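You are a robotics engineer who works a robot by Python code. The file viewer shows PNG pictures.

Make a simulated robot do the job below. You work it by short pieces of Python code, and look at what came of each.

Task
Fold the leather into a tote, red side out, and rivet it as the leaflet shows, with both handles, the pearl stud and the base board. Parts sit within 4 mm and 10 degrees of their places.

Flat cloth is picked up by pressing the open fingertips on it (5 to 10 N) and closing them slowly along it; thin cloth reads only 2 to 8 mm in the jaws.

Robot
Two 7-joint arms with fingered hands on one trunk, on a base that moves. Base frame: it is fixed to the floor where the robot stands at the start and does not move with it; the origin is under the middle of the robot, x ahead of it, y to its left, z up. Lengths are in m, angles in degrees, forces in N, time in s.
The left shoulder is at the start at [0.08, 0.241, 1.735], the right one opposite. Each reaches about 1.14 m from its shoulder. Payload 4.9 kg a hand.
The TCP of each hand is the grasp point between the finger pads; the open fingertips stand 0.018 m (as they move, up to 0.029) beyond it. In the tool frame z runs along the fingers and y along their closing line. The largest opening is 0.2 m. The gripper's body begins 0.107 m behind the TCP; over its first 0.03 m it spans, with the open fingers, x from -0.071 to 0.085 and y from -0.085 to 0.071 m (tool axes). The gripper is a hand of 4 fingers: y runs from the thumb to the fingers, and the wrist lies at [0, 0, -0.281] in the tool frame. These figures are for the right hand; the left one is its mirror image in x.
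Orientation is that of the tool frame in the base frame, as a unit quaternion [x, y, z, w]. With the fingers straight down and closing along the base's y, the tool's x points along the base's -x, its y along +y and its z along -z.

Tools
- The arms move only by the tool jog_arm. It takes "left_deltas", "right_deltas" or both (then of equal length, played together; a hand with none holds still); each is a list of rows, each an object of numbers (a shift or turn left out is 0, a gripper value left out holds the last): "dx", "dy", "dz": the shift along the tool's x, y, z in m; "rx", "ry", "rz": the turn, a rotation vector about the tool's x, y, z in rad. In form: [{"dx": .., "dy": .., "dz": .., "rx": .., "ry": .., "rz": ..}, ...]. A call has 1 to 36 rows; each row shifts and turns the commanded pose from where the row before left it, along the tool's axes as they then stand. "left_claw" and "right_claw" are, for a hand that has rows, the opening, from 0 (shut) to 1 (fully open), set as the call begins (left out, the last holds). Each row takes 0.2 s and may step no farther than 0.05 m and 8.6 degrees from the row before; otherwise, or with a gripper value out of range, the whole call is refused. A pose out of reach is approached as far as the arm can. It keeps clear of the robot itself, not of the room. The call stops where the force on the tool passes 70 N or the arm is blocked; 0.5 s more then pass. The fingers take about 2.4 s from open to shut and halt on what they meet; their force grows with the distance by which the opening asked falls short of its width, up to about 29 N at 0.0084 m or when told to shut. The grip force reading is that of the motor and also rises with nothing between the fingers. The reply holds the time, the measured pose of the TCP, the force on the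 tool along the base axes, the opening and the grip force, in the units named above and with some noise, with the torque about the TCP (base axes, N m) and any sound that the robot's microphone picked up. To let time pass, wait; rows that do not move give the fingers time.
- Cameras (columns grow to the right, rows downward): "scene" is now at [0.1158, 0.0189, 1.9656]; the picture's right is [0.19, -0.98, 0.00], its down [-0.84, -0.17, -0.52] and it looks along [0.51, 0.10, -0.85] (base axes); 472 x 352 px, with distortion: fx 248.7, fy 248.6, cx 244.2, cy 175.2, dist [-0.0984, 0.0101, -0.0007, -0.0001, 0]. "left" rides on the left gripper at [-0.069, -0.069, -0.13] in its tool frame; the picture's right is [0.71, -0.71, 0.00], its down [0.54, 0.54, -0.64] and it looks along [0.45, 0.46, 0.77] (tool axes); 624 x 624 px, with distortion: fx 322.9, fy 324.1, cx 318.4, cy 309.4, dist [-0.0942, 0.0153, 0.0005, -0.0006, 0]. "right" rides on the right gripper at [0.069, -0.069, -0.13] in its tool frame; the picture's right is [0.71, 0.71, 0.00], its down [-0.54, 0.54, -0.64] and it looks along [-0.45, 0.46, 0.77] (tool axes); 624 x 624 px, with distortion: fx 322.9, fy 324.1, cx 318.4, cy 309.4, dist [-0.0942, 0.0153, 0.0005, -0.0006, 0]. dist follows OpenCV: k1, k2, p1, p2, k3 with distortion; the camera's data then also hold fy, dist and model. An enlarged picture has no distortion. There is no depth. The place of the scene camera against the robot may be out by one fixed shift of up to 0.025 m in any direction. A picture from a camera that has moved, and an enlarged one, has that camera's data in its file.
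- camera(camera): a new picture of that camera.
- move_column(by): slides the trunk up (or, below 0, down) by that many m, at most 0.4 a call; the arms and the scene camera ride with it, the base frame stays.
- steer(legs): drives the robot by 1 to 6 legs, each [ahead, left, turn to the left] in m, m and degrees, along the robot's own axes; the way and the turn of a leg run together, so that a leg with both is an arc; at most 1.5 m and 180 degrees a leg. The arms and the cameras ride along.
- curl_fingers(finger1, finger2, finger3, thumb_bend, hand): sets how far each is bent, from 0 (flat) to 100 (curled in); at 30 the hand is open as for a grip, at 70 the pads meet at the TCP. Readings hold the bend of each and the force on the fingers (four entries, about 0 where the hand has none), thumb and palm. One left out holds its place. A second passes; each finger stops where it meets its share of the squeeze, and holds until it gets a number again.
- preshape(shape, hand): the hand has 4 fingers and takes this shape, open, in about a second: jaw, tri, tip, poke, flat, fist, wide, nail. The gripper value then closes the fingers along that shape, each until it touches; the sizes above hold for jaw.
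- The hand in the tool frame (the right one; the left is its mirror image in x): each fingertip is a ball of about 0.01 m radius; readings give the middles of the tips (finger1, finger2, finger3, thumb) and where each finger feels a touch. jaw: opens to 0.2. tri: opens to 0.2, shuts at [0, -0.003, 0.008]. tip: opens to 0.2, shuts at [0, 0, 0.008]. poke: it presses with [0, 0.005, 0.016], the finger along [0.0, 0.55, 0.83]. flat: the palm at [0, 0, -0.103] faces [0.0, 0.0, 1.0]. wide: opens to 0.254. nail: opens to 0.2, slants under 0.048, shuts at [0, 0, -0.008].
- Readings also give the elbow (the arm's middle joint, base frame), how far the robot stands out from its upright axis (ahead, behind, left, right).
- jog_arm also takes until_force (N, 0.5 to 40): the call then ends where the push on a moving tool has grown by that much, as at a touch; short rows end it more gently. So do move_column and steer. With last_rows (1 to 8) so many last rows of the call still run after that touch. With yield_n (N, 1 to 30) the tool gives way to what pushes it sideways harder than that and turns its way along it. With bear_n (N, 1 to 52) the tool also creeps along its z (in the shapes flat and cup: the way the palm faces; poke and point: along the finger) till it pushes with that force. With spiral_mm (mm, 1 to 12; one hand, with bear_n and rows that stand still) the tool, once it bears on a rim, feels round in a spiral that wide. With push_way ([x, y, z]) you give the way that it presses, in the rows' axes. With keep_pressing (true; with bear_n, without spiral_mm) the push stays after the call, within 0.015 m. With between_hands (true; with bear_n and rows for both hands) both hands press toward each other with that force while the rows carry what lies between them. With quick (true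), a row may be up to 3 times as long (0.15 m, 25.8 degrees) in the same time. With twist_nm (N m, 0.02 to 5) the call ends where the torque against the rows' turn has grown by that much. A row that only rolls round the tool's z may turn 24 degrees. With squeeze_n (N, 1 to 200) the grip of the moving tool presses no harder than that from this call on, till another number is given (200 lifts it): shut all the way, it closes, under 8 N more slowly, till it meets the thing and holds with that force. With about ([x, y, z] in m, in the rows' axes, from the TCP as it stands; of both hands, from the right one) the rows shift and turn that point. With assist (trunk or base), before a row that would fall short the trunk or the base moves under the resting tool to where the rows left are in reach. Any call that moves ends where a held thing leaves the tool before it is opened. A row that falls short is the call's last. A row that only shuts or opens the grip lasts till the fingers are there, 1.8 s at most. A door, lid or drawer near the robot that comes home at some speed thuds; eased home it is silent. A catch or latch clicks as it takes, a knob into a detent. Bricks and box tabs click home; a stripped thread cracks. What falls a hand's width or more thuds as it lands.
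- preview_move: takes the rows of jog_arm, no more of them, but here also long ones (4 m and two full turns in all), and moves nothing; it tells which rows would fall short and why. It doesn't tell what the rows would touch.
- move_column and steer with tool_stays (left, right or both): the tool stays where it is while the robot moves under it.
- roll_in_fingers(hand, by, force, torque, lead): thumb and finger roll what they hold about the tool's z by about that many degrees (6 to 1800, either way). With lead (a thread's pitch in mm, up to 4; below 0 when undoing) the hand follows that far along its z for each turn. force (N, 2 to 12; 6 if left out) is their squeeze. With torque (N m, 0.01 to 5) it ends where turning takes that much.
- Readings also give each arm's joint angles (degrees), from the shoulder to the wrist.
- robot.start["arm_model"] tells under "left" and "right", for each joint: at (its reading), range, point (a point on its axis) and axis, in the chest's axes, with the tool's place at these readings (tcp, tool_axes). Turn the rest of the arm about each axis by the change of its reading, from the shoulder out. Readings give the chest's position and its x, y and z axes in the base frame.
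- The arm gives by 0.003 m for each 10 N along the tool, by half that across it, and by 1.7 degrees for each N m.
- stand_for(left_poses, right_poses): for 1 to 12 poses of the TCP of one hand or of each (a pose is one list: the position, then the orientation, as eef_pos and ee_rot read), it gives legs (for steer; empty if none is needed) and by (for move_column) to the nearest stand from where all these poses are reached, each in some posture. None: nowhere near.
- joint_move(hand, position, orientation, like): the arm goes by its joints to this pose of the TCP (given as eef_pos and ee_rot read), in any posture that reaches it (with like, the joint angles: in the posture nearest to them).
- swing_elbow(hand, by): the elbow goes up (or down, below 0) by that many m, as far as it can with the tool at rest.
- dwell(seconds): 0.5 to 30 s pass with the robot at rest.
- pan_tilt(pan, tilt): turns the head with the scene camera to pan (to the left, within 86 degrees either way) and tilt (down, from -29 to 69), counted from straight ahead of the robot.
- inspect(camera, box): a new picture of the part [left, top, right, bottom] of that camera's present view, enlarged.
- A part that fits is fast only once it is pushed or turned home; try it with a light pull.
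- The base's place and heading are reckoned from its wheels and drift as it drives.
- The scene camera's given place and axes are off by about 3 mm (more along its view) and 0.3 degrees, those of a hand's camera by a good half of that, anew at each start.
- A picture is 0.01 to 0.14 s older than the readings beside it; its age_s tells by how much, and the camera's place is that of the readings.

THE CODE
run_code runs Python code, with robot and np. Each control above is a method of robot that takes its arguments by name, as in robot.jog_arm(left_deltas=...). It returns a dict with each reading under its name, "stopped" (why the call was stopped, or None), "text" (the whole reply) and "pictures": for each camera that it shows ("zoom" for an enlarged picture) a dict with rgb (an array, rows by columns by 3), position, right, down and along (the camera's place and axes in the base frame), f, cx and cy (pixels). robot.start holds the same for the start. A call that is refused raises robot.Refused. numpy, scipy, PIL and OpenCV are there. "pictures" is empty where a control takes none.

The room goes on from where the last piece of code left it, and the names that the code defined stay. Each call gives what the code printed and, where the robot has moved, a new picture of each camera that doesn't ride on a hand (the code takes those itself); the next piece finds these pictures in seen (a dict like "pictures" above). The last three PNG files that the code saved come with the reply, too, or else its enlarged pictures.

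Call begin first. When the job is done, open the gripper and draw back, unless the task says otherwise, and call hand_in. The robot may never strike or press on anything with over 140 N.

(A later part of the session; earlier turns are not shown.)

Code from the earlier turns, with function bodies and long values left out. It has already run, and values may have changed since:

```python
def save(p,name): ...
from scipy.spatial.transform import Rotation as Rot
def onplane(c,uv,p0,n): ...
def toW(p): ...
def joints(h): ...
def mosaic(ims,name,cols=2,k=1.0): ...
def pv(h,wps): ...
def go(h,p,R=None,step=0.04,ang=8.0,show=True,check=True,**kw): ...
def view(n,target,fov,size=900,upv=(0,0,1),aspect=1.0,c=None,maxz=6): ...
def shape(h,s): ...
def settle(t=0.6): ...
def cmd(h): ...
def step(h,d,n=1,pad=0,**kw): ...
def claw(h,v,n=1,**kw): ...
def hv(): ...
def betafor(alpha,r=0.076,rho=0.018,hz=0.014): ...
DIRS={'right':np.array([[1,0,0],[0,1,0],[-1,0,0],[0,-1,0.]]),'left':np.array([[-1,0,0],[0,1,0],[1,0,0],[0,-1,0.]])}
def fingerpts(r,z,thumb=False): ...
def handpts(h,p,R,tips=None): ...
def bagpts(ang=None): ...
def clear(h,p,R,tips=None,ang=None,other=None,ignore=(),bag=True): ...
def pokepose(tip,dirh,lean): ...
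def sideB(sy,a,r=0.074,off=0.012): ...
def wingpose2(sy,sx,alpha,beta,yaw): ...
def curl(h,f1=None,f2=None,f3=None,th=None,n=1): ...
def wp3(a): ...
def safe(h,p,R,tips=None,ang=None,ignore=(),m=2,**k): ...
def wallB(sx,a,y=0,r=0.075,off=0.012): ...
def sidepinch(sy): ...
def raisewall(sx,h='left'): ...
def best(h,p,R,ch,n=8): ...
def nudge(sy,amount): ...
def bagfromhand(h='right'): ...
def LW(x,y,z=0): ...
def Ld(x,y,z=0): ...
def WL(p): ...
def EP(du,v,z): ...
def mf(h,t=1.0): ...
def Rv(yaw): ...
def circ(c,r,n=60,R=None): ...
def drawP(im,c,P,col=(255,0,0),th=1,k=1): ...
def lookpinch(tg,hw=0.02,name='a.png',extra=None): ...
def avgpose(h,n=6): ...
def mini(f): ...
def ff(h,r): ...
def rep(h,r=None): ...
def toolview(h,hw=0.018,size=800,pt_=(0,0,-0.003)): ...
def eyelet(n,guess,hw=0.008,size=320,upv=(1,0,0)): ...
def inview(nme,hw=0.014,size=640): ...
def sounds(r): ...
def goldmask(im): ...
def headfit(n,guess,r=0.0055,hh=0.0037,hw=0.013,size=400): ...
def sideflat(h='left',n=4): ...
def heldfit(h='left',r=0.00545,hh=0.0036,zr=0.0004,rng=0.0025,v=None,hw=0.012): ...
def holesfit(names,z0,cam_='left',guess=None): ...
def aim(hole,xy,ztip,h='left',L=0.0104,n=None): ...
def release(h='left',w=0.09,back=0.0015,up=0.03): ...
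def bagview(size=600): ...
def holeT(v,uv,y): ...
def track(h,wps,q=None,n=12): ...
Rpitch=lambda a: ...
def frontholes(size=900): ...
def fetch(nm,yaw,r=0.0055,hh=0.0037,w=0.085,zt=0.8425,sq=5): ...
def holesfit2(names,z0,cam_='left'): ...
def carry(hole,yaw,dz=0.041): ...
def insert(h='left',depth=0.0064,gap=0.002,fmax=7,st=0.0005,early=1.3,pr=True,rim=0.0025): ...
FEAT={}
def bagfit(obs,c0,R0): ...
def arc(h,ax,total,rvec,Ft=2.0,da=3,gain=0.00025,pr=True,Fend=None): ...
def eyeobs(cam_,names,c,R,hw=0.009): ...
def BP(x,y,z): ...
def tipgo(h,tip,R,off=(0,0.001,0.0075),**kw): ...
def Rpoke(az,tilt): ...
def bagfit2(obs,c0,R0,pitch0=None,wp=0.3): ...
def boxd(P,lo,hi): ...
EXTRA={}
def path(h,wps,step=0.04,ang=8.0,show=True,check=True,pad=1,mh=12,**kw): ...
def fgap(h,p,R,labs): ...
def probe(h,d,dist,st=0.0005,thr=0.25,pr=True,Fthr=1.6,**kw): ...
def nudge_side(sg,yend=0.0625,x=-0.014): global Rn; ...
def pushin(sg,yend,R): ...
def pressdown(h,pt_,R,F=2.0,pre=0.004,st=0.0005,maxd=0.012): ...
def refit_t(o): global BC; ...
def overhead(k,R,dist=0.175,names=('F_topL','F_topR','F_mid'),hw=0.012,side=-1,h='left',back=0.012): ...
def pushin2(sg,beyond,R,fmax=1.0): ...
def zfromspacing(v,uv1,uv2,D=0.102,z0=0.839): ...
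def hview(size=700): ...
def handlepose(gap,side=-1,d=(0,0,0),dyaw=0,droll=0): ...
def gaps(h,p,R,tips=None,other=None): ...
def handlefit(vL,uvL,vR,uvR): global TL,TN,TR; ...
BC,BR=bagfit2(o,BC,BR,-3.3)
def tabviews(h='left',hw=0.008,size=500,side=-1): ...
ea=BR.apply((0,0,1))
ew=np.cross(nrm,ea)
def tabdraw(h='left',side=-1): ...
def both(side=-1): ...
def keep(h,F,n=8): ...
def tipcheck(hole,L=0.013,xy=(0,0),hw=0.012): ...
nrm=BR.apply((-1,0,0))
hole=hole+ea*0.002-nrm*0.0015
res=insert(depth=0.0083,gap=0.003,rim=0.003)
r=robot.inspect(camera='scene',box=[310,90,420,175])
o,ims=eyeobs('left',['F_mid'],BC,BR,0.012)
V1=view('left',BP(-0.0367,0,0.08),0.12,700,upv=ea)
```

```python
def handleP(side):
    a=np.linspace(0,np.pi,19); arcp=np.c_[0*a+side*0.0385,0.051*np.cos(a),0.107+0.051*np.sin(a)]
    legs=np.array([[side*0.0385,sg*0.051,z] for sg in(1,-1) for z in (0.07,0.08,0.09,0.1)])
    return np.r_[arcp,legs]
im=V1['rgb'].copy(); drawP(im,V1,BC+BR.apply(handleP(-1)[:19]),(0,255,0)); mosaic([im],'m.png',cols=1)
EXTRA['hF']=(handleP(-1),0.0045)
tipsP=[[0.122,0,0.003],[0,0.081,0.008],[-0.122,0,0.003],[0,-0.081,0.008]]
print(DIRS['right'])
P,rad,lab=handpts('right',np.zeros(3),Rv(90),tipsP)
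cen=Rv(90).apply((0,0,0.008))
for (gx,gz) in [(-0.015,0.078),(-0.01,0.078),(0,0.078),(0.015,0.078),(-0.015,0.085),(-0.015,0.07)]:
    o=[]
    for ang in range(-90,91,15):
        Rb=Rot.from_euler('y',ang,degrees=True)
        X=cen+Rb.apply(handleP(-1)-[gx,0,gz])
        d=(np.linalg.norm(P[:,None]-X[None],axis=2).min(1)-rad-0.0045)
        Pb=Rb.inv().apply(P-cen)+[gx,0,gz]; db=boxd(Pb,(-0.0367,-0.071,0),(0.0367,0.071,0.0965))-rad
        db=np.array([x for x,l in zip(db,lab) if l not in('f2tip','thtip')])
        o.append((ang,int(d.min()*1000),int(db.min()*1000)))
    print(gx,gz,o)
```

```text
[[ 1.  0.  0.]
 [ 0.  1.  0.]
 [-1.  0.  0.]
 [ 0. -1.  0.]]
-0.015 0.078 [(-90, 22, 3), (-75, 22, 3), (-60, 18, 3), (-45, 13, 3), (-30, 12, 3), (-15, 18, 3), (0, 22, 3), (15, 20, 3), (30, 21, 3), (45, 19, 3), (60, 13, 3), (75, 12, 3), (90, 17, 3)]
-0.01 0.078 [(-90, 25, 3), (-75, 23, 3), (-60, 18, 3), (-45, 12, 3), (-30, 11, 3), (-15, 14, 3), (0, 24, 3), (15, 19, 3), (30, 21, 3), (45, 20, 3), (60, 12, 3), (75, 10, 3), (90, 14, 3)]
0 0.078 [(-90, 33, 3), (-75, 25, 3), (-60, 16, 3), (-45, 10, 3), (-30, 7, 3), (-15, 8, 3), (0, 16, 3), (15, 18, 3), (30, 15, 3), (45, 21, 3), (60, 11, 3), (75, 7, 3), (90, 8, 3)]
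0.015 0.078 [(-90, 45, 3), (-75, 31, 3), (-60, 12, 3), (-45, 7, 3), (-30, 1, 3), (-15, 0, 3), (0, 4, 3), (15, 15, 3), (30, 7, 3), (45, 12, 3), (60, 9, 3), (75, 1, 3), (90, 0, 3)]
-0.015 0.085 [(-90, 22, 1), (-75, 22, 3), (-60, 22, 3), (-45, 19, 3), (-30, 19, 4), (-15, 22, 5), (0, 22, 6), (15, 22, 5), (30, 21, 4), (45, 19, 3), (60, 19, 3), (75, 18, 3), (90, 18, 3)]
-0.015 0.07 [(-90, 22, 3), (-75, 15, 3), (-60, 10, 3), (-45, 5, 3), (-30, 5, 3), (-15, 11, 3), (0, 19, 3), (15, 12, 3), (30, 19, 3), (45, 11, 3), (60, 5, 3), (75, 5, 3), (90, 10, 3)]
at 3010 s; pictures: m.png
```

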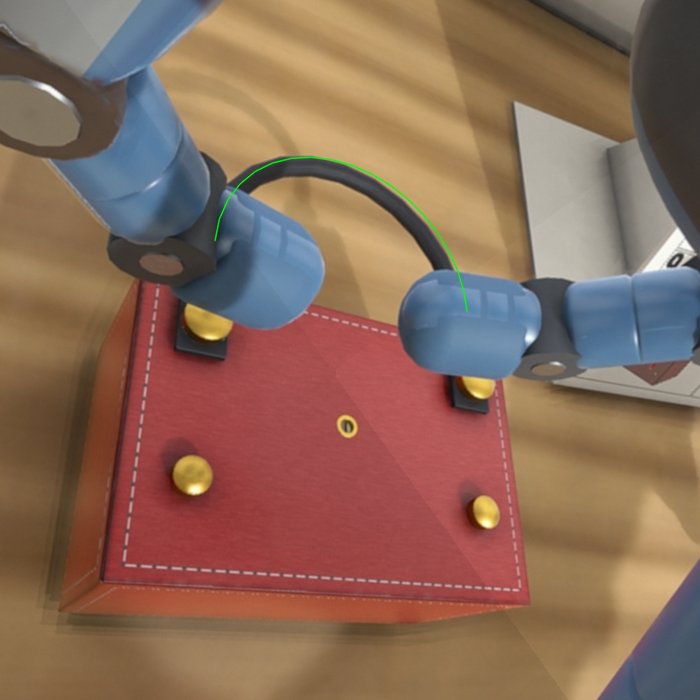

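```python
print(joints('left'),joints('right'))
am=robot.start['arm_model']['left']; print([ (j['range']) for j in (am['joints'] if 'joints' in am else am.values()) if isinstance(j,dict) and 'range' in j])
G0=BP(-0.015,0,0.078); print(G0)
a=(G0[0],G0[1],0.94); b=(G0[0],G0[1],G0[2]+0.008); c_=(0.72,-0.2555,0.92)
print(pv('left',[(a,Rv(-90)),(b,Rv(-90)),(c_,Rv(-90)),(c_,Rv(0)),(c_,Rv(90)),((0.80,-0.25,0.86),Rv(90))]))
print(pv('left',[(a,Rv(-90)),(b,Rv(-90)),(c_,Rv(-90)),(c_,Rv(-180)),(c_,Rv(-270)),((0.80,-0.25,0.86),Rv(-270))]))
```

```text
[ -16.9   26.5  -21.2   82.3    9.9 -106.8  -51.9] [  13.     7.4   26.2   89.3   49.2 -104.3   85.9]
[]
[ 0.8146 -0.2536  0.8747]
every row is in reach
left fingertips at the last pose, as now bent (base frame): [[0.968, 0.14, 0.873], [0.826, 0.103, 0.868], [0.7, 0.026, 0.873], [0.842, 0.064, 0.868]]
left hand would fall short: row 31, 32, 33, 34 (row 31: joint 7 at its end (1 is at the shoulder); short by 0.0 m and 5.0 degrees; another posture of the arm reaches the last pose; with assist the robot looks for a place from which the rows are in reach)
left fingertips at the last pose, as now bent (base frame): [[0.968, 0.14, 0.873], [0.826, 0.103, 0.868], [0.7, 0.026, 0.873], [0.842, 0.064, 0.868]]
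at 3010 s; pictures: scene
```

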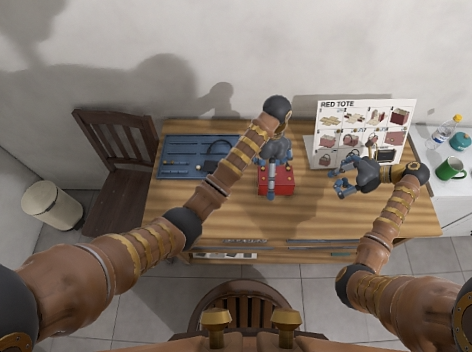

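```python
step('right',(-0.012,-0.04,0.0),4,1)
shape('left','tip'); claw('left',0.84,2); rep('left')
yb=np.degrees(np.arctan2(ew[1],ew[0]))-90; print(yb)
Rg=Rv(-90+yb)
go('left',(G0[0],G0[1],0.94),Rg,show=False); settle(0.6)
o,ims=eyeobs('left',['F_mid'],BC,BR,0.012); print([(k,onplane(v,uv,BP(*FEAT[k]),nrm),BP(*FEAT[k])) for v,k,uv in o])
print(gaps('left',G0+[0,0,0.008],Rg))
VR=view('right',BP(0,0,0.07),0.16,700); save(VR,'a.png')
```

```text
p [ 0.7998 -0.2202  0.9606] w 0.1667 gf 0.1 ff [0.  0.  0.  0.  0.  0.1] F [0.04 0.   0.13] touch None snd []
    tips [[-0.1463, -0.0004, -0.0126], [0.0005, 0.0935, 0.0079], [0.1457, -0.0002, -0.013], [0.0004, -0.093, 0.0078]]
1.3342367446175558
[('F_mid', array([ 0.7906, -0.2529,  0.8981]), array([ 0.7913, -0.2542,  0.898 ]))]
{'hand': (143, 'f2'), 'bag': (11, 'thtip'), 'hF': (29, 'th'), 'table': (44, 'f2tip'), 'tray': (51, 'thtip'), 'leaflet': (80, 'f2tip')}
at 3016 s; pictures: scene, a.png
```

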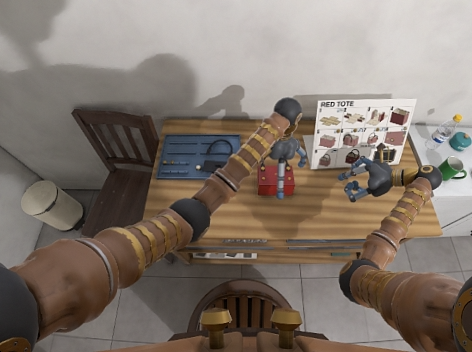

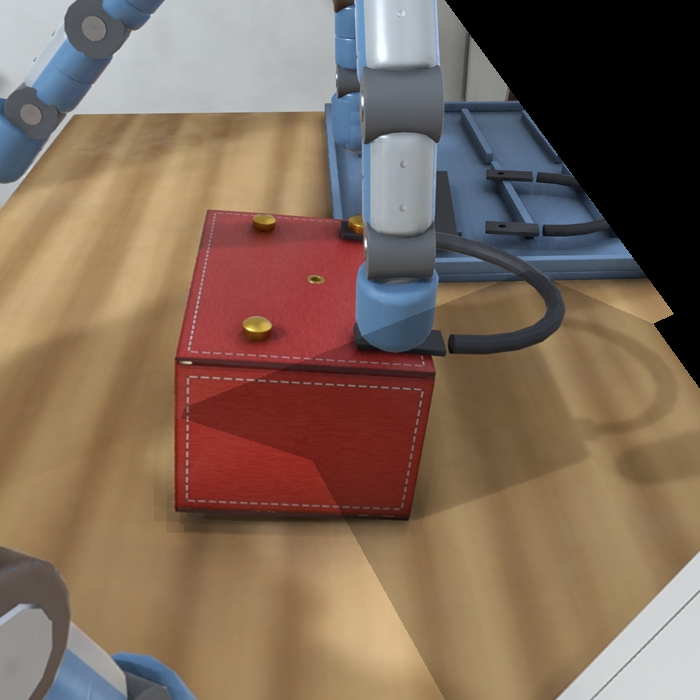

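```python
G0=BP(-0.015,0,0.078)+[-0.0005,0.001,0]
go('left',G0+[0,0,0.008],Rg,step=0.01,show=False); settle(0.5); rep('left')
claw('left',0.0,6,squeeze_n=3); rep('left'); sideflat(); rep('left')
VR=view('right',BP(0,0,0.07),0.16,700); save(VR,'a.png')
```

```text
p [ 0.8142 -0.2526  0.8823] w 0.1665 gf 0.0 ff [0.1 0.  0.  0.  0.  0. ] F [ 0.17 -0.11  0.05] touch None snd []
    tips [[-0.1463, -0.0004, -0.0126], [0.0005, 0.0935, 0.0079], [0.1457, -0.0002, -0.013], [0.0004, -0.093, 0.0078]]
p [ 0.8142 -0.2526  0.8823] w 0.1365 gf 2.5 ff [0.1 2.8 0.  0.  2.5 0.1] F [ 0.12 -0.29 -0.07] touch [None, [0.0003, 0.0693, 0.0077], None, [0.0007, -0.0705, 0.0081]] snd []
    tips [[-0.1314, 0.0003, -0.0032], [0.0003, 0.0771, 0.0073], [0.1314, 0.0004, -0.0033], [0.0003, -0.0785, 0.0077]]
bend [10.0, 43.0, 2.0, 42.0] [0.  2.9 0.  0.  2.4 0.1]
p [ 0.8142 -0.2526  0.8823] w 0.1454 gf 2.8 ff [0.  2.7 0.1 0.  2.5 0. ] F [-0.25 -0.52  0.08] touch [None, [-0.0001, 0.0694, 0.0077], None, [-0.0001, -0.0708, 0.0083]] snd []
    tips [[-0.14, -0.0008, -0.0086], [0.0003, 0.0771, 0.0073], [0.1396, 0.0004, -0.0096], [0.0003, -0.0785, 0.0077]]
at 3026 s; pictures: scene, a.png
```

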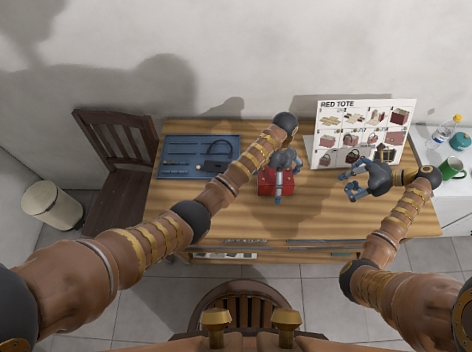

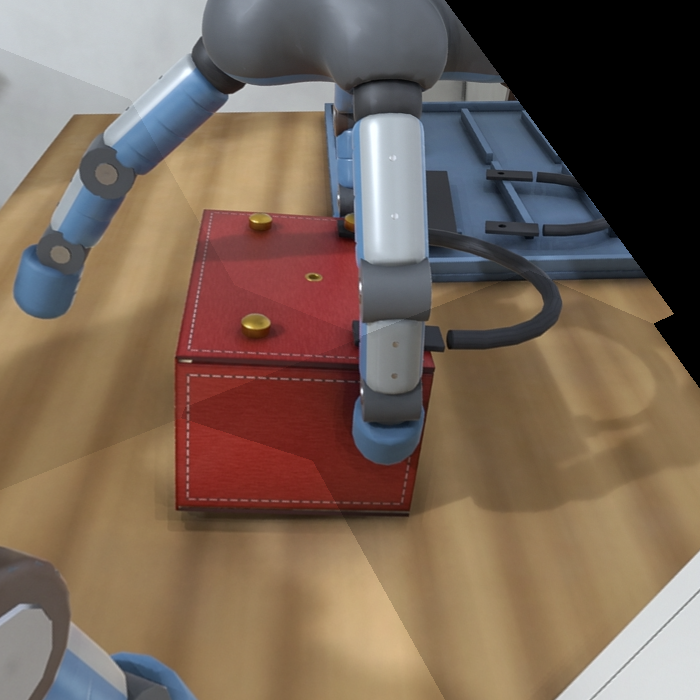

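```python
eu=np.array([ew[1],-ew[0],0]); eu/=np.linalg.norm(eu); axv=np.cross(eu,[0,0,1])  # rotation axis that lifts +u toward +z
E=BP(0.0355,0,0)+[0,0.001,0]; E[2]=0.82
def rvec_at(pitch,dx=0.0505,h=0.078):
    a=np.radians(pitch); return eu*(h*np.cos(a)-dx*np.sin(a))+np.array([0,0,1])*(h*np.sin(a)+dx*np.cos(a))
print(E,E+rvec_at(10),cmd('left')[0]-[0,0,0.008])
for pt_ in (4,10,16,22,28,34,40,46):
    tgt=E+rvec_at(pt_)+[0,0,0.008]
    r=step('left',tgt-cmd('left')[0],2,3); print(pt_,np.round(cmd('left')[0],4),np.round(toW(r['left_mean force']),1),ff('left',r)[[1,4]],sounds(r))
VR=view('right',BP(0,0,0.03)+[0,0,0.02],0.2,700); save(VR,'a.png')
```

```text
[ 0.7334 -0.2545  0.82  ] [ 0.8014 -0.2529  0.8833] [ 0.8142 -0.2526  0.8743]
4 [ 0.8079 -0.2527  0.8838] [ 0.3 -0.3  0.4] [2.7 2.6] []
10 [ 0.8014 -0.253   0.8911] [-0.   0.5 -0.3] [2.6 2.7] []
16 [ 0.7946 -0.2529  0.8981] [ 0.1  0.2 -0.3] [2.7 2.6] []
22 [ 0.7869 -0.2532  0.904 ] [ 0.2 -0.1 -0.4] [2.6 2.7] []
28 [ 0.7786 -0.2534  0.9093] [-0.3 -0.3 -0.3] [2.8 2.5] []
34 [ 0.7698 -0.2537  0.9135] [ 0.6 -0.4  0.1] [2.9 2.6] []
40 [ 0.7608 -0.254   0.9169] [ 0.2 -0.  -0.1] [2.9 2.6] []
46 [ 0.7513 -0.2541  0.9192] [ 0.3 -1.3  1.8] [3.4 2.4] []
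at 3035 s; pictures: scene, a.png
```

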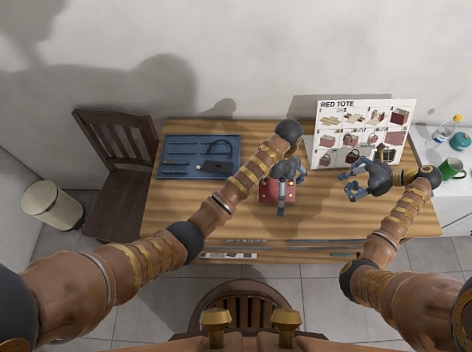

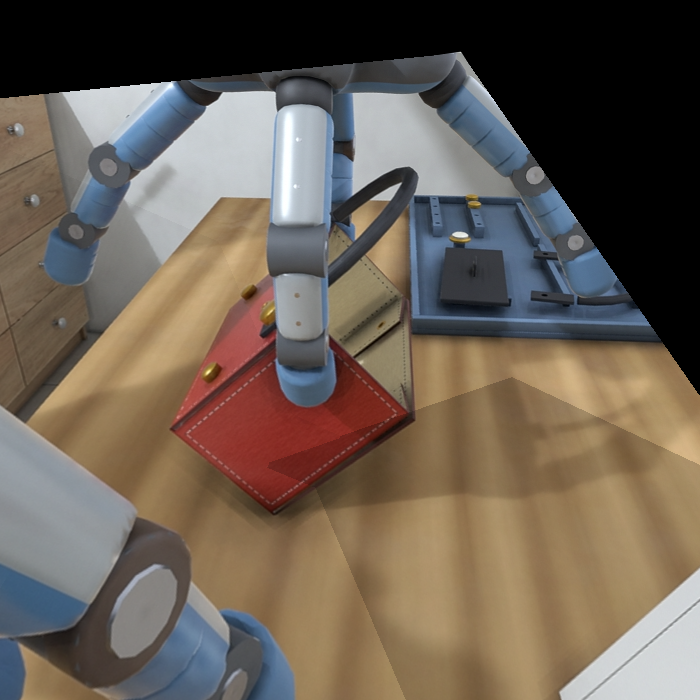

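```python
pl0=E-ew*0.070
A_=[onplane(VR,uv,pl0,ew) for uv in [(275,513),(170,430),(415,420)]]; print(np.round(A_,4))
d=A_[2]-A_[0]; pit=np.degrees(np.arctan2(d[2],d@eu)); print('pitch',pit,np.linalg.norm(d))
pin=cmd('left')[0]-[0,0,0.008]
Ee=A_[0]+ew*0.070; rv=pin-Ee; rv[2]=pin[2]-0.82; rv-=ew*(rv@ew); print(rv,np.linalg.norm(rv))
cur=arc('left',axv,24,rv,Ft=2.2,da=3)
VR=view('right',(0.72,-0.255,0.87),0.2,700); save(VR,'a.png')
```

```text
[[ 0.7323 -0.3245  0.8208]
 [ 0.6825 -0.3257  0.8719]
 [ 0.8031 -0.3229  0.8832]]
pitch 41.36275784238869 0.09439539386892597
[0.0206 0.0004 0.0912] 0.0934921796300907
3 [ 0.7464 -0.2543  0.9197] [ 0.4 -0.2  1.6] 1.6 1 [2.8 2.7] []
6 [ 0.7416 -0.2544  0.9203] [0.2 0.2 1.7] 1.7 0 [2.9 2.8] []
9 [ 0.7368 -0.2545  0.9206] [ 0.5 -0.7  3. ] 3.0 0 [3.1 2.6] []
12 [ 0.7319 -0.2546  0.921 ] [-0.2 -0.3  2.2] 2.2 0 [3.  2.6] []
15 [ 0.727  -0.2547  0.9209] [-0.2 -0.3  2.3] 2.3 0 [3.  2.7] []
18 [ 0.7222 -0.2548  0.9207] [-0.3 -0.6  2.2] 2.2 0 [3.  2.6] []
21 [ 0.7173 -0.2549  0.9202] [-0.2 -0.1  1.3] 1.4 0 [3.1 2.7] []
24 [ 0.7126 -0.255   0.9192] [-0.8 -0.9  1.8] 1.9 0 [3.2 2.5] []
at 3043 s; pictures: scene, a.png
```

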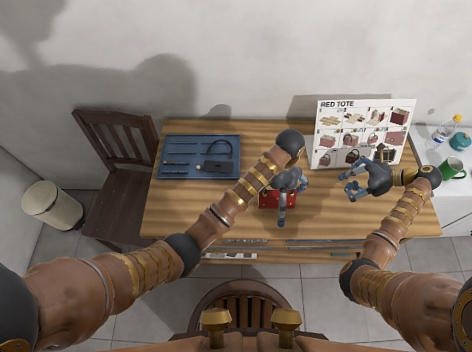

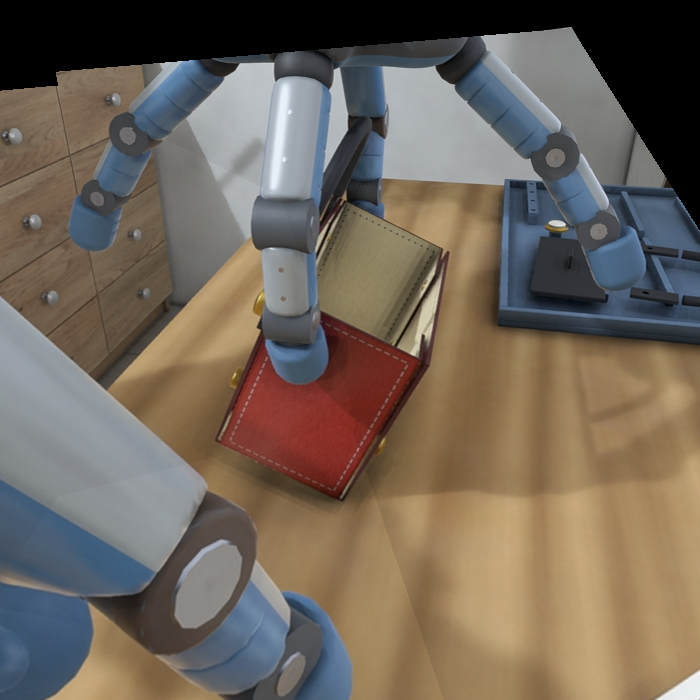

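```python
A_=[onplane(VR,uv,pl0,ew) for uv in [(341,498),(217,438),(421,362)]]; print(np.round(A_,4))
d=A_[2]-A_[0]; pit=np.degrees(np.arctan2(d[2],d@eu)); print('pitch',pit,np.linalg.norm(d))
cur=arc('left',axv,87.5-pit,cur,Ft=1.4,da=3,Fend=0.8)
VR=view('right',(0.70,-0.255,0.87),0.2,700); save(VR,'a.png')
```

```text
[[ 0.731  -0.3246  0.8215]
 [ 0.6662 -0.3261  0.8506]
 [ 0.7681 -0.3238  0.9077]]
pitch 66.70139813307114 0.09385423902219688
3 [ 0.7079 -0.2551  0.9181] [-0.5 -0.6  2.4] 2.4 0 [3.  2.6] []
6 [ 0.7032 -0.2552  0.9173] [-0.5 -0.5  1. ] 1.1 0 [2.9 2.7] []
9 [ 0.6986 -0.2553  0.916 ] [-0.5 -0.3  1.3] 1.4 0 [2.9 2.7] []
12 [ 0.694  -0.2555  0.9143] [-0.2  0.   0.9] 0.9 0 [2.8 2.7] []
15 [ 0.6896 -0.2556  0.9125] [-0.5  0.3  0.6] 0.7 0 [2.8 2.7] []
18 [ 0.6853 -0.2557  0.9102] [-0.  -0.3  0.8] 0.7 0 [2.8 2.8] []
21 [ 0.6812 -0.2558  0.9078] [-0.7  0.1  0.7] 1.0 0 [2.8 2.7] []
at 3049 s; pictures: scene, a.png
```

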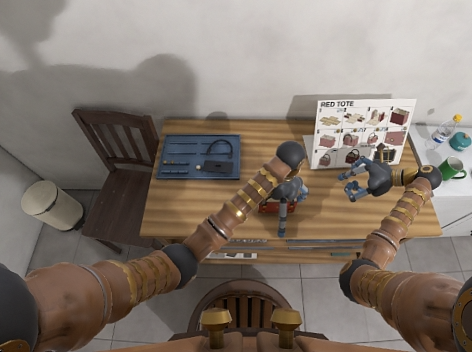

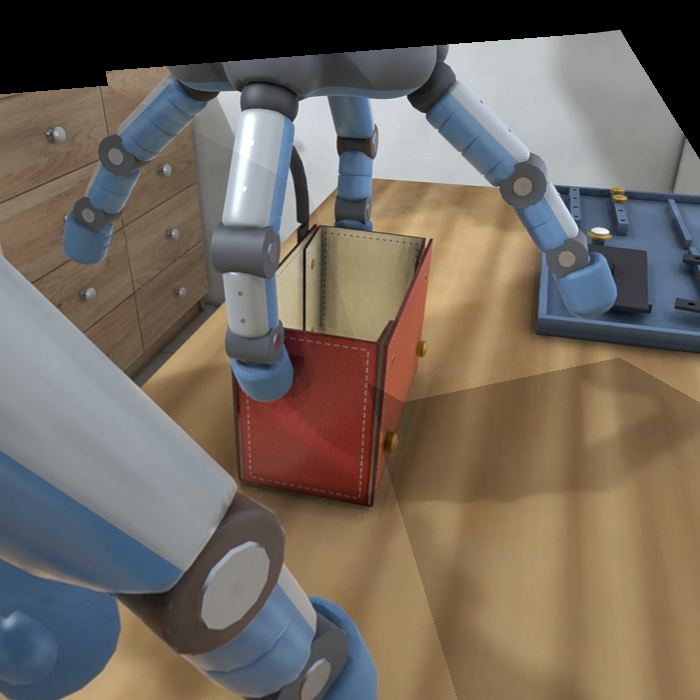

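```python
step('left',(0,0,0.012),4,2); r=rep('left')
p,R=cmd('left')
sv=dict(EXTRA); EXTRA.clear()
path('left',[((0.716,-0.2555,p[2]),Rv(-90+yb)),((0.716,-0.2555,p[2]),Rv(0+yb)),((0.716,-0.2555,p[2]),Rv(90))],step=0.01,ang=6,show=False); settle(0.6); rep('left')
VR=view('right',(0.72,-0.255,0.87),0.2,700); save(VR,'a.png'); print(joints('left'))
```

```text
p [ 0.6813 -0.2558  0.9198] w 0.1453 gf 3.1 ff [0.  2.7 0.  0.  2.6 0. ] F [ 0.27 -0.1  -0.97] touch [None, [-0.0004, 0.0698, 0.0072], None, [-0.0007, -0.0709, 0.0083]] snd []
    tips [[-0.14, -0.0008, -0.0086], [0.0002, 0.0778, 0.0079], [0.1396, 0.0004, -0.0096], [0.0003, -0.0785, 0.0077]]
  near: {'bag': (0, 'f2tip')}
p [ 0.715  -0.2553  0.9194] w 0.1453 gf 3.0 ff [0.1 2.7 0.1 0.1 2.7 0.1] F [ 0.24  0.19 -0.81] touch [None, [0.0003, 0.069, 0.0073], None, [0.0004, -0.0706, 0.008]] snd []
    tips [[-0.14, -0.0008, -0.0086], [0.0002, 0.0778, 0.0079], [0.1396, 0.0004, -0.0096], [0.0003, -0.0785, 0.0077]]
[ -41.9   17.7    4.    87.8   -1.2 -105.1  126.6]
at 3060 s; pictures: scene, a.png
```

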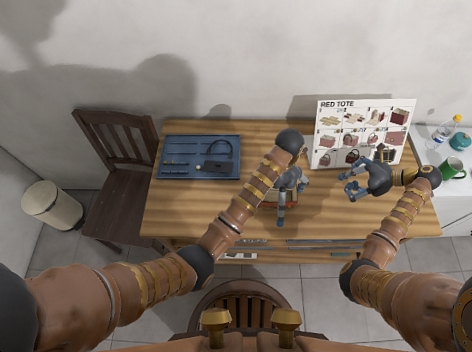

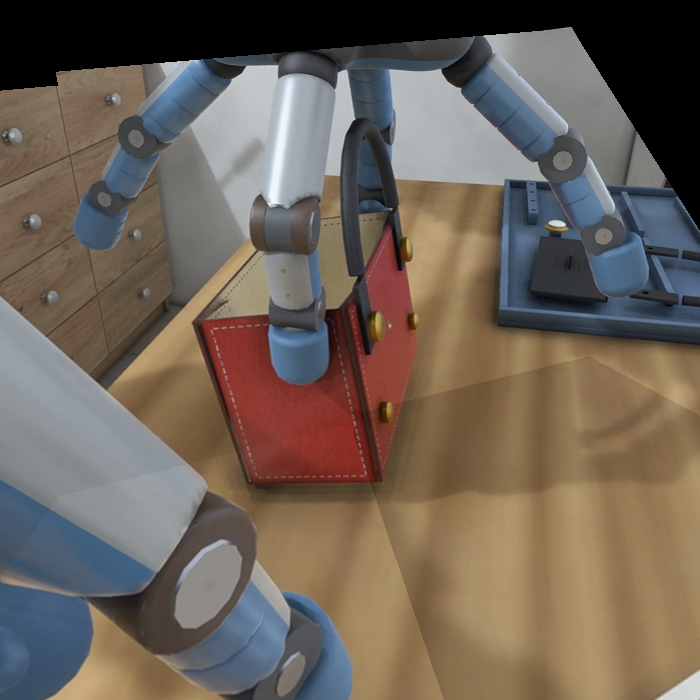

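```python
step('left',(0,0,-0.006),3,1)
for i in range(24):
    r=step('left',(0,0,-0.0006),1,3); F=toW(r['left_mean force'])
    if F[2]>0: print(i,np.round(cmd('left')[0],4),np.round(F,1))
    if F[2]>2.0: break
VR=view('right',(0.72,-0.255,0.87),0.14,800); save(VR,'a.png'); rep('left')
```

```text
0 [ 0.715  -0.2553  0.9128] [0.9 0.4 1.9]
1 [ 0.715  -0.2553  0.9122] [ 1.2 -0.1  2. ]
2 [ 0.715  -0.2553  0.9116] [1.7 0.2 3.5]
p [ 0.715  -0.2553  0.9116] w 0.1453 gf 3.0 ff [0.  2.9 0.  0.1 2.9 0. ] F [1.72 0.01 2.66] touch [None, [-0.0002, 0.0696, 0.0082], None, [-0.0002, -0.0705, 0.0081]] snd []
    tips [[-0.14, -0.0008, -0.0086], [0.0002, 0.0778, 0.0079], [0.1396, 0.0004, -0.0096], [0.0003, -0.0785, 0.0077]]
at 3064 s; pictures: scene, a.png
```

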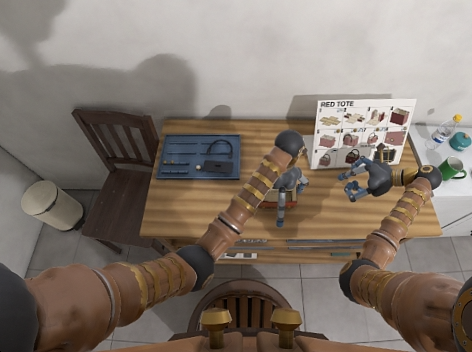

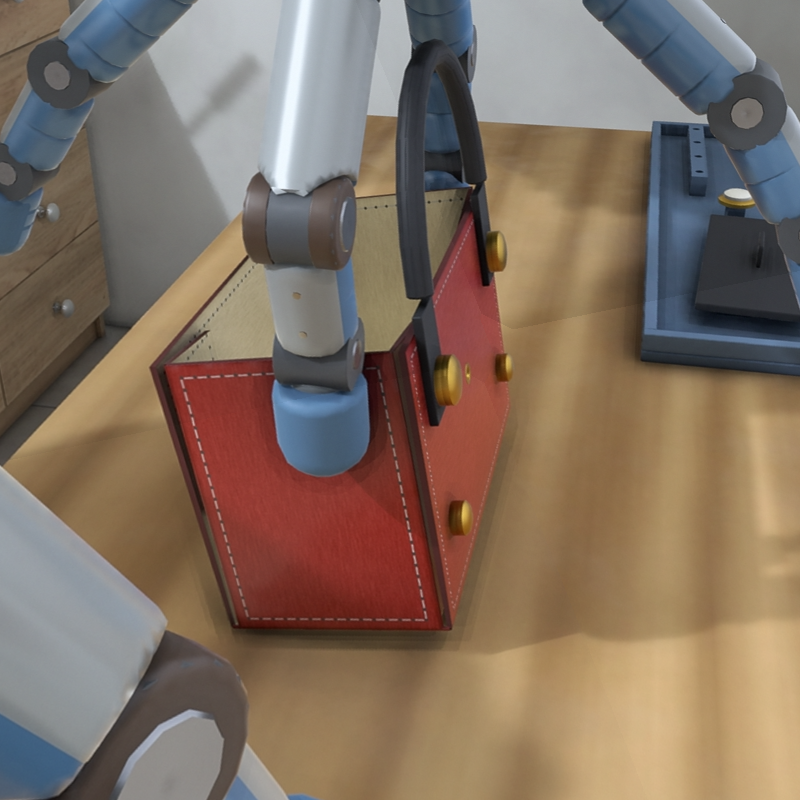

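```python
ew=np.array([0,1.,0]); eu=np.array([1.,0,0]); pin=cmd('left')[0]-[0,0,0.008]; pl0=pin-ew*0.070
A_=[onplane(VR,uv,pl0,ew) for uv in [(233,628),(451,630),(152,367),(398,350)]]; print(np.round(A_,4))
d=A_[1]-A_[0]; tl=np.degrees(np.arctan2(d[2],d[0])); print(tl,np.linalg.norm(d))
rv=pin-A_[0]; rv[1]=0; rv[2]=pin[2]-0.82
cur=arc('left',np.array([0,1.,0]),tl,rv,Ft=2.0,da=2)
VR=view('right',(0.72,-0.255,0.87),0.14,800); save(VR,'a.png'); rep('left')
```

```text
[[ 0.6799 -0.3253  0.8182]
 [ 0.752  -0.3253  0.831 ]
 [ 0.6625 -0.3253  0.9127]
 [ 0.7353 -0.3253  0.9263]]
10.108249867319245 0.0731765245852314
2 [ 0.7174 -0.2553  0.9106] [1.2 0.  2.2] 2.5 0 [2.8 2.9] []
3 [ 0.7199 -0.2553  0.9096] [ 1.3 -0.2  2.4] 2.8 0 [2.9 2.9] []
5 [ 0.7223 -0.2553  0.9085] [ 1.7 -0.3  2.5] 3.0 0 [2.7 3. ] []
7 [ 0.7248 -0.2553  0.9075] [ 1.7 -0.2  2.1] 2.7 0 [2.7 3. ] []
8 [ 0.7272 -0.2553  0.9062] [ 1.5 -0.3  1.2] 1.8 0 [2.7 3. ] []
10 [ 0.7299 -0.2556  0.905 ] [ 0.3 -0.3  1.9] 1.8 0 [2.6 3. ] []
p [ 0.7299 -0.2556  0.905 ] w 0.1453 gf 2.5 ff [0.  2.7 0.  0.1 3.  0. ] F [-0.02 -0.3   2.14] touch [None, [0.0003, 0.0687, 0.0081], None, [0.0003, -0.0715, 0.0078]] snd []
    tips [[-0.14, -0.0008, -0.0086], [0.0, 0.0775, 0.0075], [0.1396, 0.0004, -0.0096], [0.0003, -0.0785, 0.0077]]
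at 3070 s; pictures: scene, a.png
```

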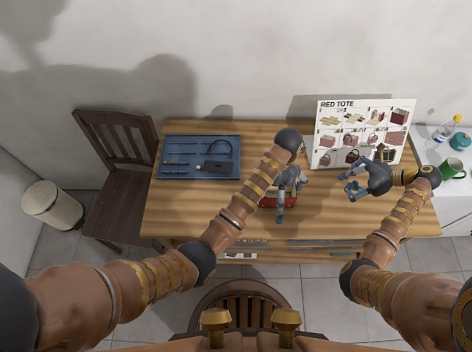

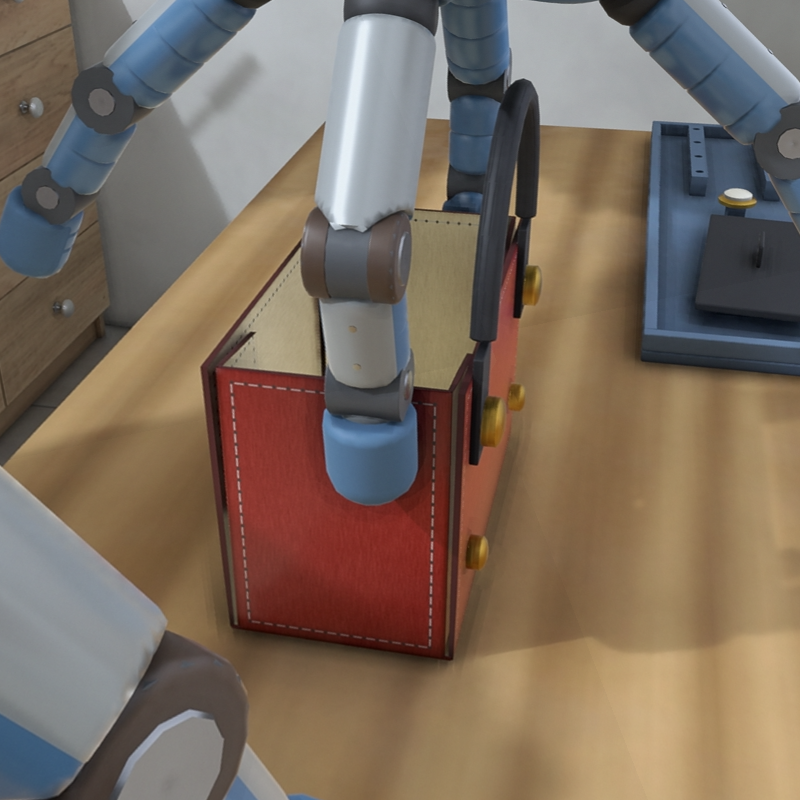

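```python
pin=cmd('left')[0]-[0,0,0.008]
A_=[onplane(VR,uv,pl0,ew) for uv in [(233,628),(452,659)]]; print(np.round(A_,4))
rv=np.array([pin[0]-(A_[1][0]-0.0015),0,pin[2]-0.82]); print(rv)
cur=arc('left',np.array([0,1.,0]),42,rv,Ft=2.5,da=3,Fend=1.5)
VR=view('right',(0.76,-0.255,0.87),0.16,800); save(VR,'a.png'); rep('left')
```

```text
[[ 0.6799 -0.3253  0.8182]
 [ 0.7526 -0.3253  0.8193]]
[-0.0212  0.      0.077 ]
3 [ 0.7339 -0.2555  0.906 ] [-0.5  0.7  1.4] 1.4 0 [3.1 2.4] []
6 [ 0.7381 -0.2555  0.9065] [-0.4  0.4  2. ] 2.0 0 [3.  2.7] []
9 [ 0.7423 -0.2553  0.907 ] [-0.4  0.5  1.9] 2.0 0 [2.9 2.7] []
12 [ 0.7465 -0.2554  0.9075] [-0.6 -0.4  1.3] 1.4 0 [2.7 2.9] []
15 [ 0.7506 -0.2554  0.9074] [-0.2 -0.2  1.8] 1.8 0 [2.8 2.9] []
18 [ 0.7549 -0.2554  0.9071] [-0.   0.2  2. ] 2.0 0 [2.8 2.9] []
21 [ 0.759  -0.2554  0.9068] [ 0.2 -0.4  2. ] 2.0 0 [2.7 3. ] []
24 [ 0.7631 -0.2554  0.9063] [ 0.1 -0.6  1.5] 1.5 0 [2.7 3. ] []
27 [ 0.7673 -0.2554  0.9051] [ 0.  -0.5  1.6] 1.6 1 [2.8 2.9] []
30 [ 0.7713 -0.2553  0.9041] [0.1 0.3 1.2] 1.1 0 [2.9 2.8] []
33 [ 0.7752 -0.2553  0.9028] [0.6 0.1 2.4] 2.5 0 [2.9 2.9] []
36 [ 0.7792 -0.2554  0.9016] [0.4 0.6 1.4] 1.4 0 [2.9 2.6] []
39 [ 0.783  -0.2553  0.9   ] [-0.1 -0.2  0.8] 0.7 0 [2.8 2.9] []
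42 [ 0.7867 -0.2553  0.8981] [0.5 0.  0.7] 0.9 0 [2.8 2.8] []
p [ 0.7867 -0.2553  0.8981] w 0.1453 gf 2.6 ff [0.  2.8 0.  0.1 2.8 0. ] F [ 0.34 -0.05  1.13] touch [None, [-0.0001, 0.0699, 0.0075], None, [-0.0001, -0.0709, 0.0081]] snd []
    tips [[-0.14, -0.0008, -0.0086], [-0.0005, 0.0779, 0.0085], [0.1396, 0.0004, -0.0096], [0.0003, -0.0785, 0.0077]]
at 3084 s; pictures: scene, a.png
```

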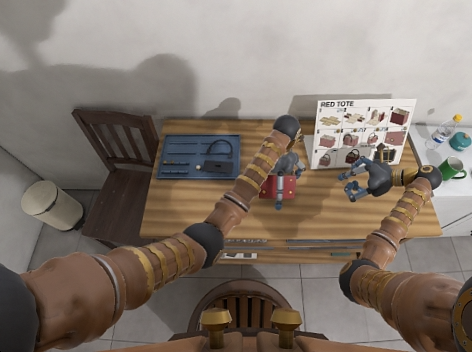

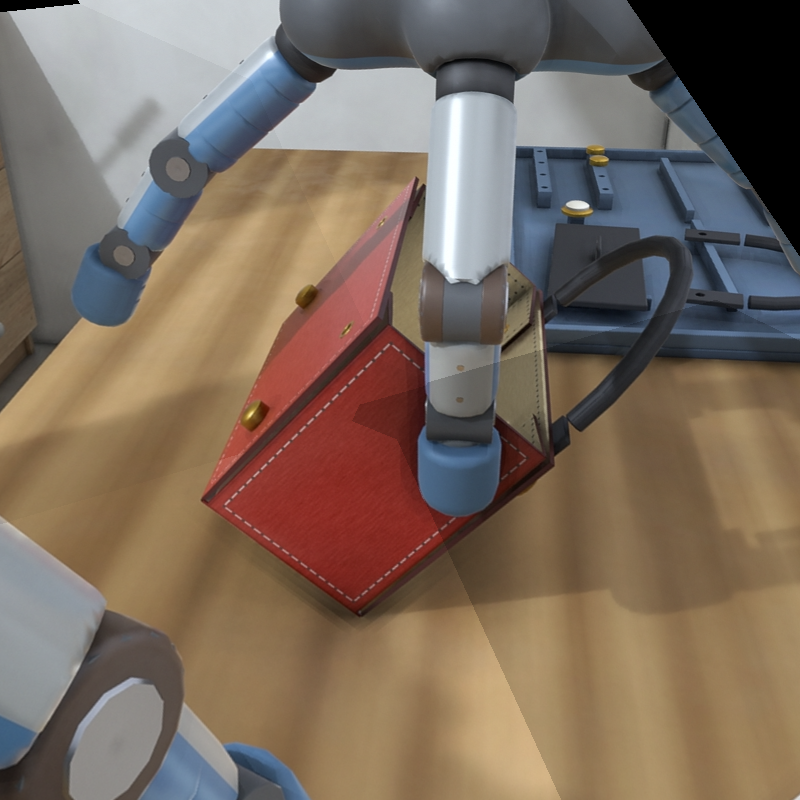

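```python
cur=arc('left',np.array([0,1.,0]),15,cur,Ft=0.8,da=3)
p0=cmd('left')[0]; p1=np.array([0.812,p0[1],0.860])
for i in range(10):
    r=step('left',(p1-p0)/10,1,3); F=toW(r['left_mean force']); print(np.round(cmd('left')[0],4),np.round(F,1),ff('left',r)[[1,4]],sounds(r))
    if np.linalg.norm(F)>3: break
for i in range(12):
    if F[2]>1.2: break
    r=step('left',(0,0,-0.0007),1,3); F=toW(r['left_mean force']); print(np.round(cmd('left')[0],4),np.round(F,1),ff('left',r)[[1,4]],sounds(r))
VR=view('right',(0.79,-0.255,0.86),0.16,800); save(VR,'a.png'); rep('left')
```

```text
3 [ 0.7902 -0.2553  0.896 ] [ 0.5 -0.3  1. ] 1.1 0 [2.7 2.9] []
6 [ 0.7937 -0.2554  0.8938] [0.9 0.5 0.5] 0.9 0 [3.1 2.5] []
9 [ 0.7971 -0.2554  0.8915] [0.8 0.4 0.3] 0.7 0 [2.9 2.8] []
12 [ 0.8004 -0.2554  0.8889] [ 0.2 -0.1 -0.2] -0.0 0 [2.9 2.8] []
15 [ 0.8033 -0.2555  0.886 ] [ 0.4 -0.2  0.7] 0.8 0 [2.8 3. ] []
[ 0.8043 -0.2555  0.8834] [ 1.5 -0.4  0.9] [2.8 2.9] []
[ 0.8051 -0.2555  0.8808] [ 2.1 -0.1  1.6] [2.8 3. ] []
[ 0.806  -0.2555  0.8782] [0.9 0.  0.7] [2.9 2.7] []
[ 0.8069 -0.2555  0.8756] [0.8 0.5 0.7] [2.9 2.8] []
[ 0.8078 -0.2556  0.873 ] [ 1.1 -0.3  0.2] [2.7 3. ] []
[ 0.8087 -0.2557  0.8704] [ 1.1 -0.1  0.2] [2.8 3.1] []
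[ 0.8096 -0.2557  0.8678] [ 0.  -0.2  0.2] [2.9 2.8] []
[ 0.8105 -0.2558  0.8652] [ 0.4 -0.1 -0.2] [2.9 2.7] []
[ 0.8114 -0.2558  0.8626] [ 0.4 -0.2 -0.1] [2.7 2.9] []
[ 0.8122 -0.2558  0.8599] [0.3 0.2 0. ] [2.8 2.9] []
[ 0.8122 -0.2559  0.8592] [-0.6  0.4  1.3] [2.9 2.9] []
p [ 0.8122 -0.2559  0.8592] w 0.1453 gf 2.8 ff [0.  2.9 0.1 0.  2.9 0. ] F [-0.02 -0.03  1.6 ] touch [None, [0.001, 0.0693, 0.0076], None, [0.0005, -0.071, 0.0082]] snd []
    tips [[-0.14, -0.0008, -0.0086], [0.0001, 0.078, 0.008], [0.1396, 0.0004, -0.0096], [0.0003, -0.0785, 0.0077]]
at 3100 s; pictures: scene, a.png
```

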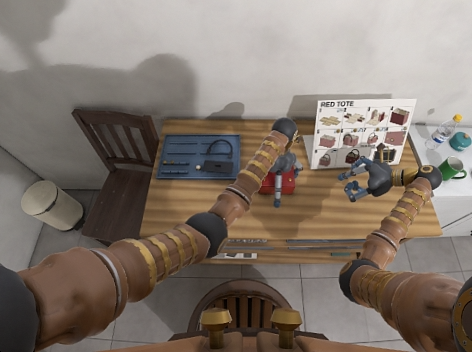

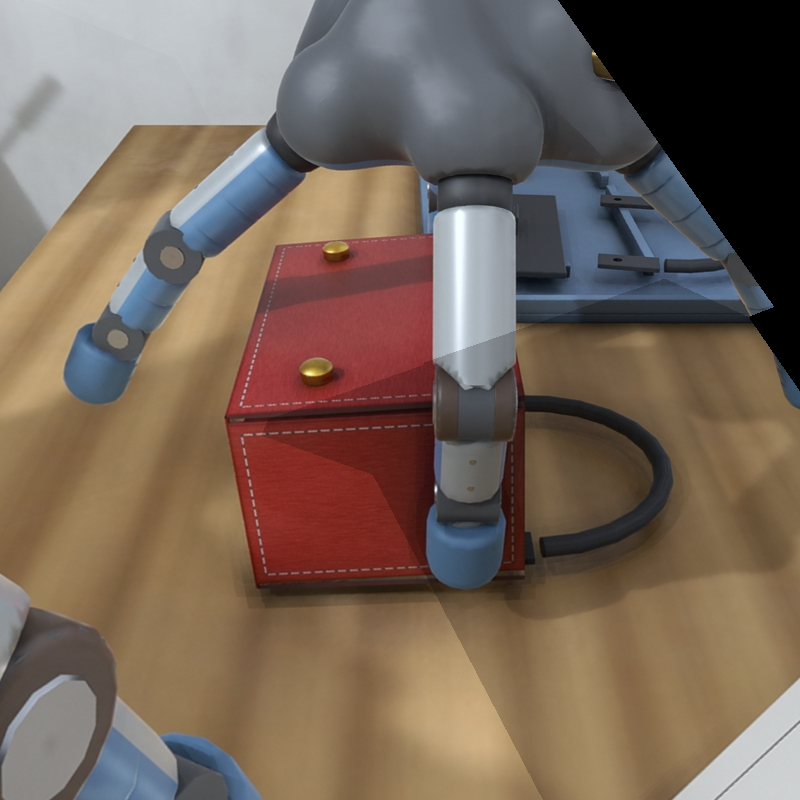

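```python
claw('left',0.84,4); rep('left')
BR=Rot.from_rotvec([0,-np.radians(2.7),0])*Rot.from_matrix(np.c_[[0,0,1],[0,-1,0],[1,0,0]]); BC=np.array([0.7355,-0.2555,0.8605])
EXTRA['hF']=(handleP(-1),0.0045)
step('left',(0,0,0.085),8,1)
p,R=cmd('left')
path('left',[((0.79,-0.23,0.945),Rv(90)),((0.79,-0.23,0.945),Rv(0)),((0.79,-0.23,0.945),Rv(-90))],show=False); settle(0.6)
o1,t1=overhead('B_topR',Rv(-90),names=('B_topL','B_topR'),side=1)
o2,t2=overhead('B_topL',Rv(-90),names=('B_topL','B_topR'),side=1)
mosaic([t1,t2],'a.png'); print([(k,uv) for v,k,uv in o1+o2])
```

```text
p [ 0.8122 -0.2559  0.8592] w 0.1666 gf 0.1 ff [0.  0.1 0.  0.  0.1 0. ] F [-0.17 -0.15  0.07] touch None snd []
    tips [[-0.1453, 0.0001, -0.0135], [-0.0001, 0.093, 0.0081], [0.1463, 0.0004, -0.0128], [0.0001, -0.0951, 0.0082]]
[('B_topL', array([224.154 , 204.0066])), ('B_topR', array([200.3616, 206.5708])), ('B_topL', array([208.8788, 195.5871]))]
at 3114 s; pictures: scene, a.png
```

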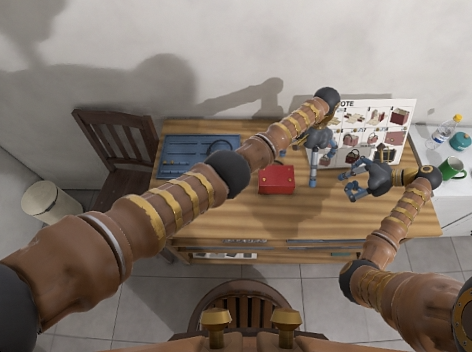

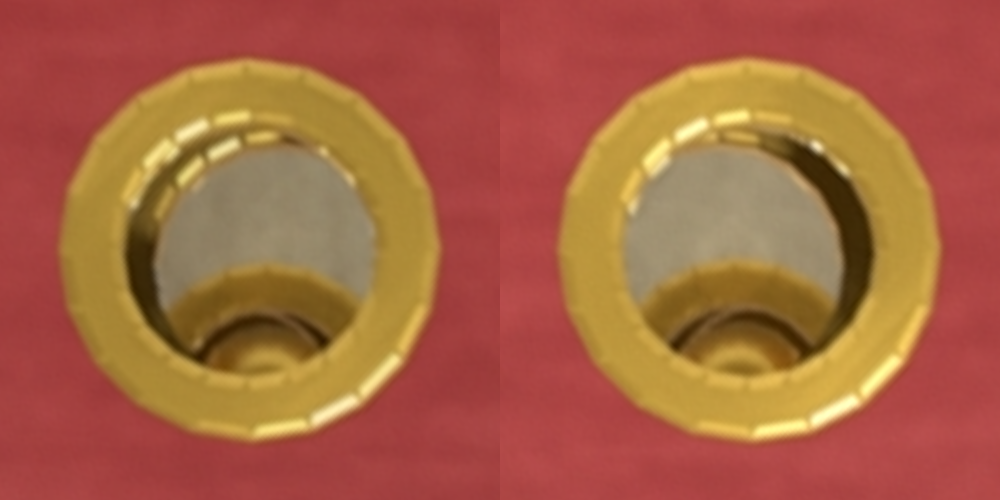

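```python
o3,_=eyeobs('right',['B_topL','B_topR'],BC,BR,0.012); print(len(o3))
BC,BR=bagfit2(o1+o2+o3,BC,BR,pitch0=2.7,wp=1.0)
def drawbag(v):
    im=v['rgb'].copy()
    for y in(-0.0707,0.0707):
        drawP(im,v,BC+BR.apply(np.array([[-0.0367,y,0],[0.0367,y,0],[0.0367,y,0.0965],[-0.0367,y,0.0965],[-0.0367,y,0]])),(0,255,0))
    for x in(-0.0367,0.0367):
        for z in (0,0.0965): drawP(im,v,BC+BR.apply(np.array([[x,-0.0707,z],[x,0.0707,z]])),(0,255,0))
    return im
VR=view('right',BP(0.01,0.05,0.048),0.085,900); mosaic([drawbag(VR)],'a.png',cols=1)
```

```text
2
bag c [ 0.7352 -0.2562  0.863 ] y [ 0.005 -1.    -0.   ] z [0.999 0.005 0.047] res mm [ 0.  -0.5  0.3 -0.1 -0.4  0.   0.1  0.4  0.   0.2 -0.   0. ]
at 3114 s; pictures: a.png
```

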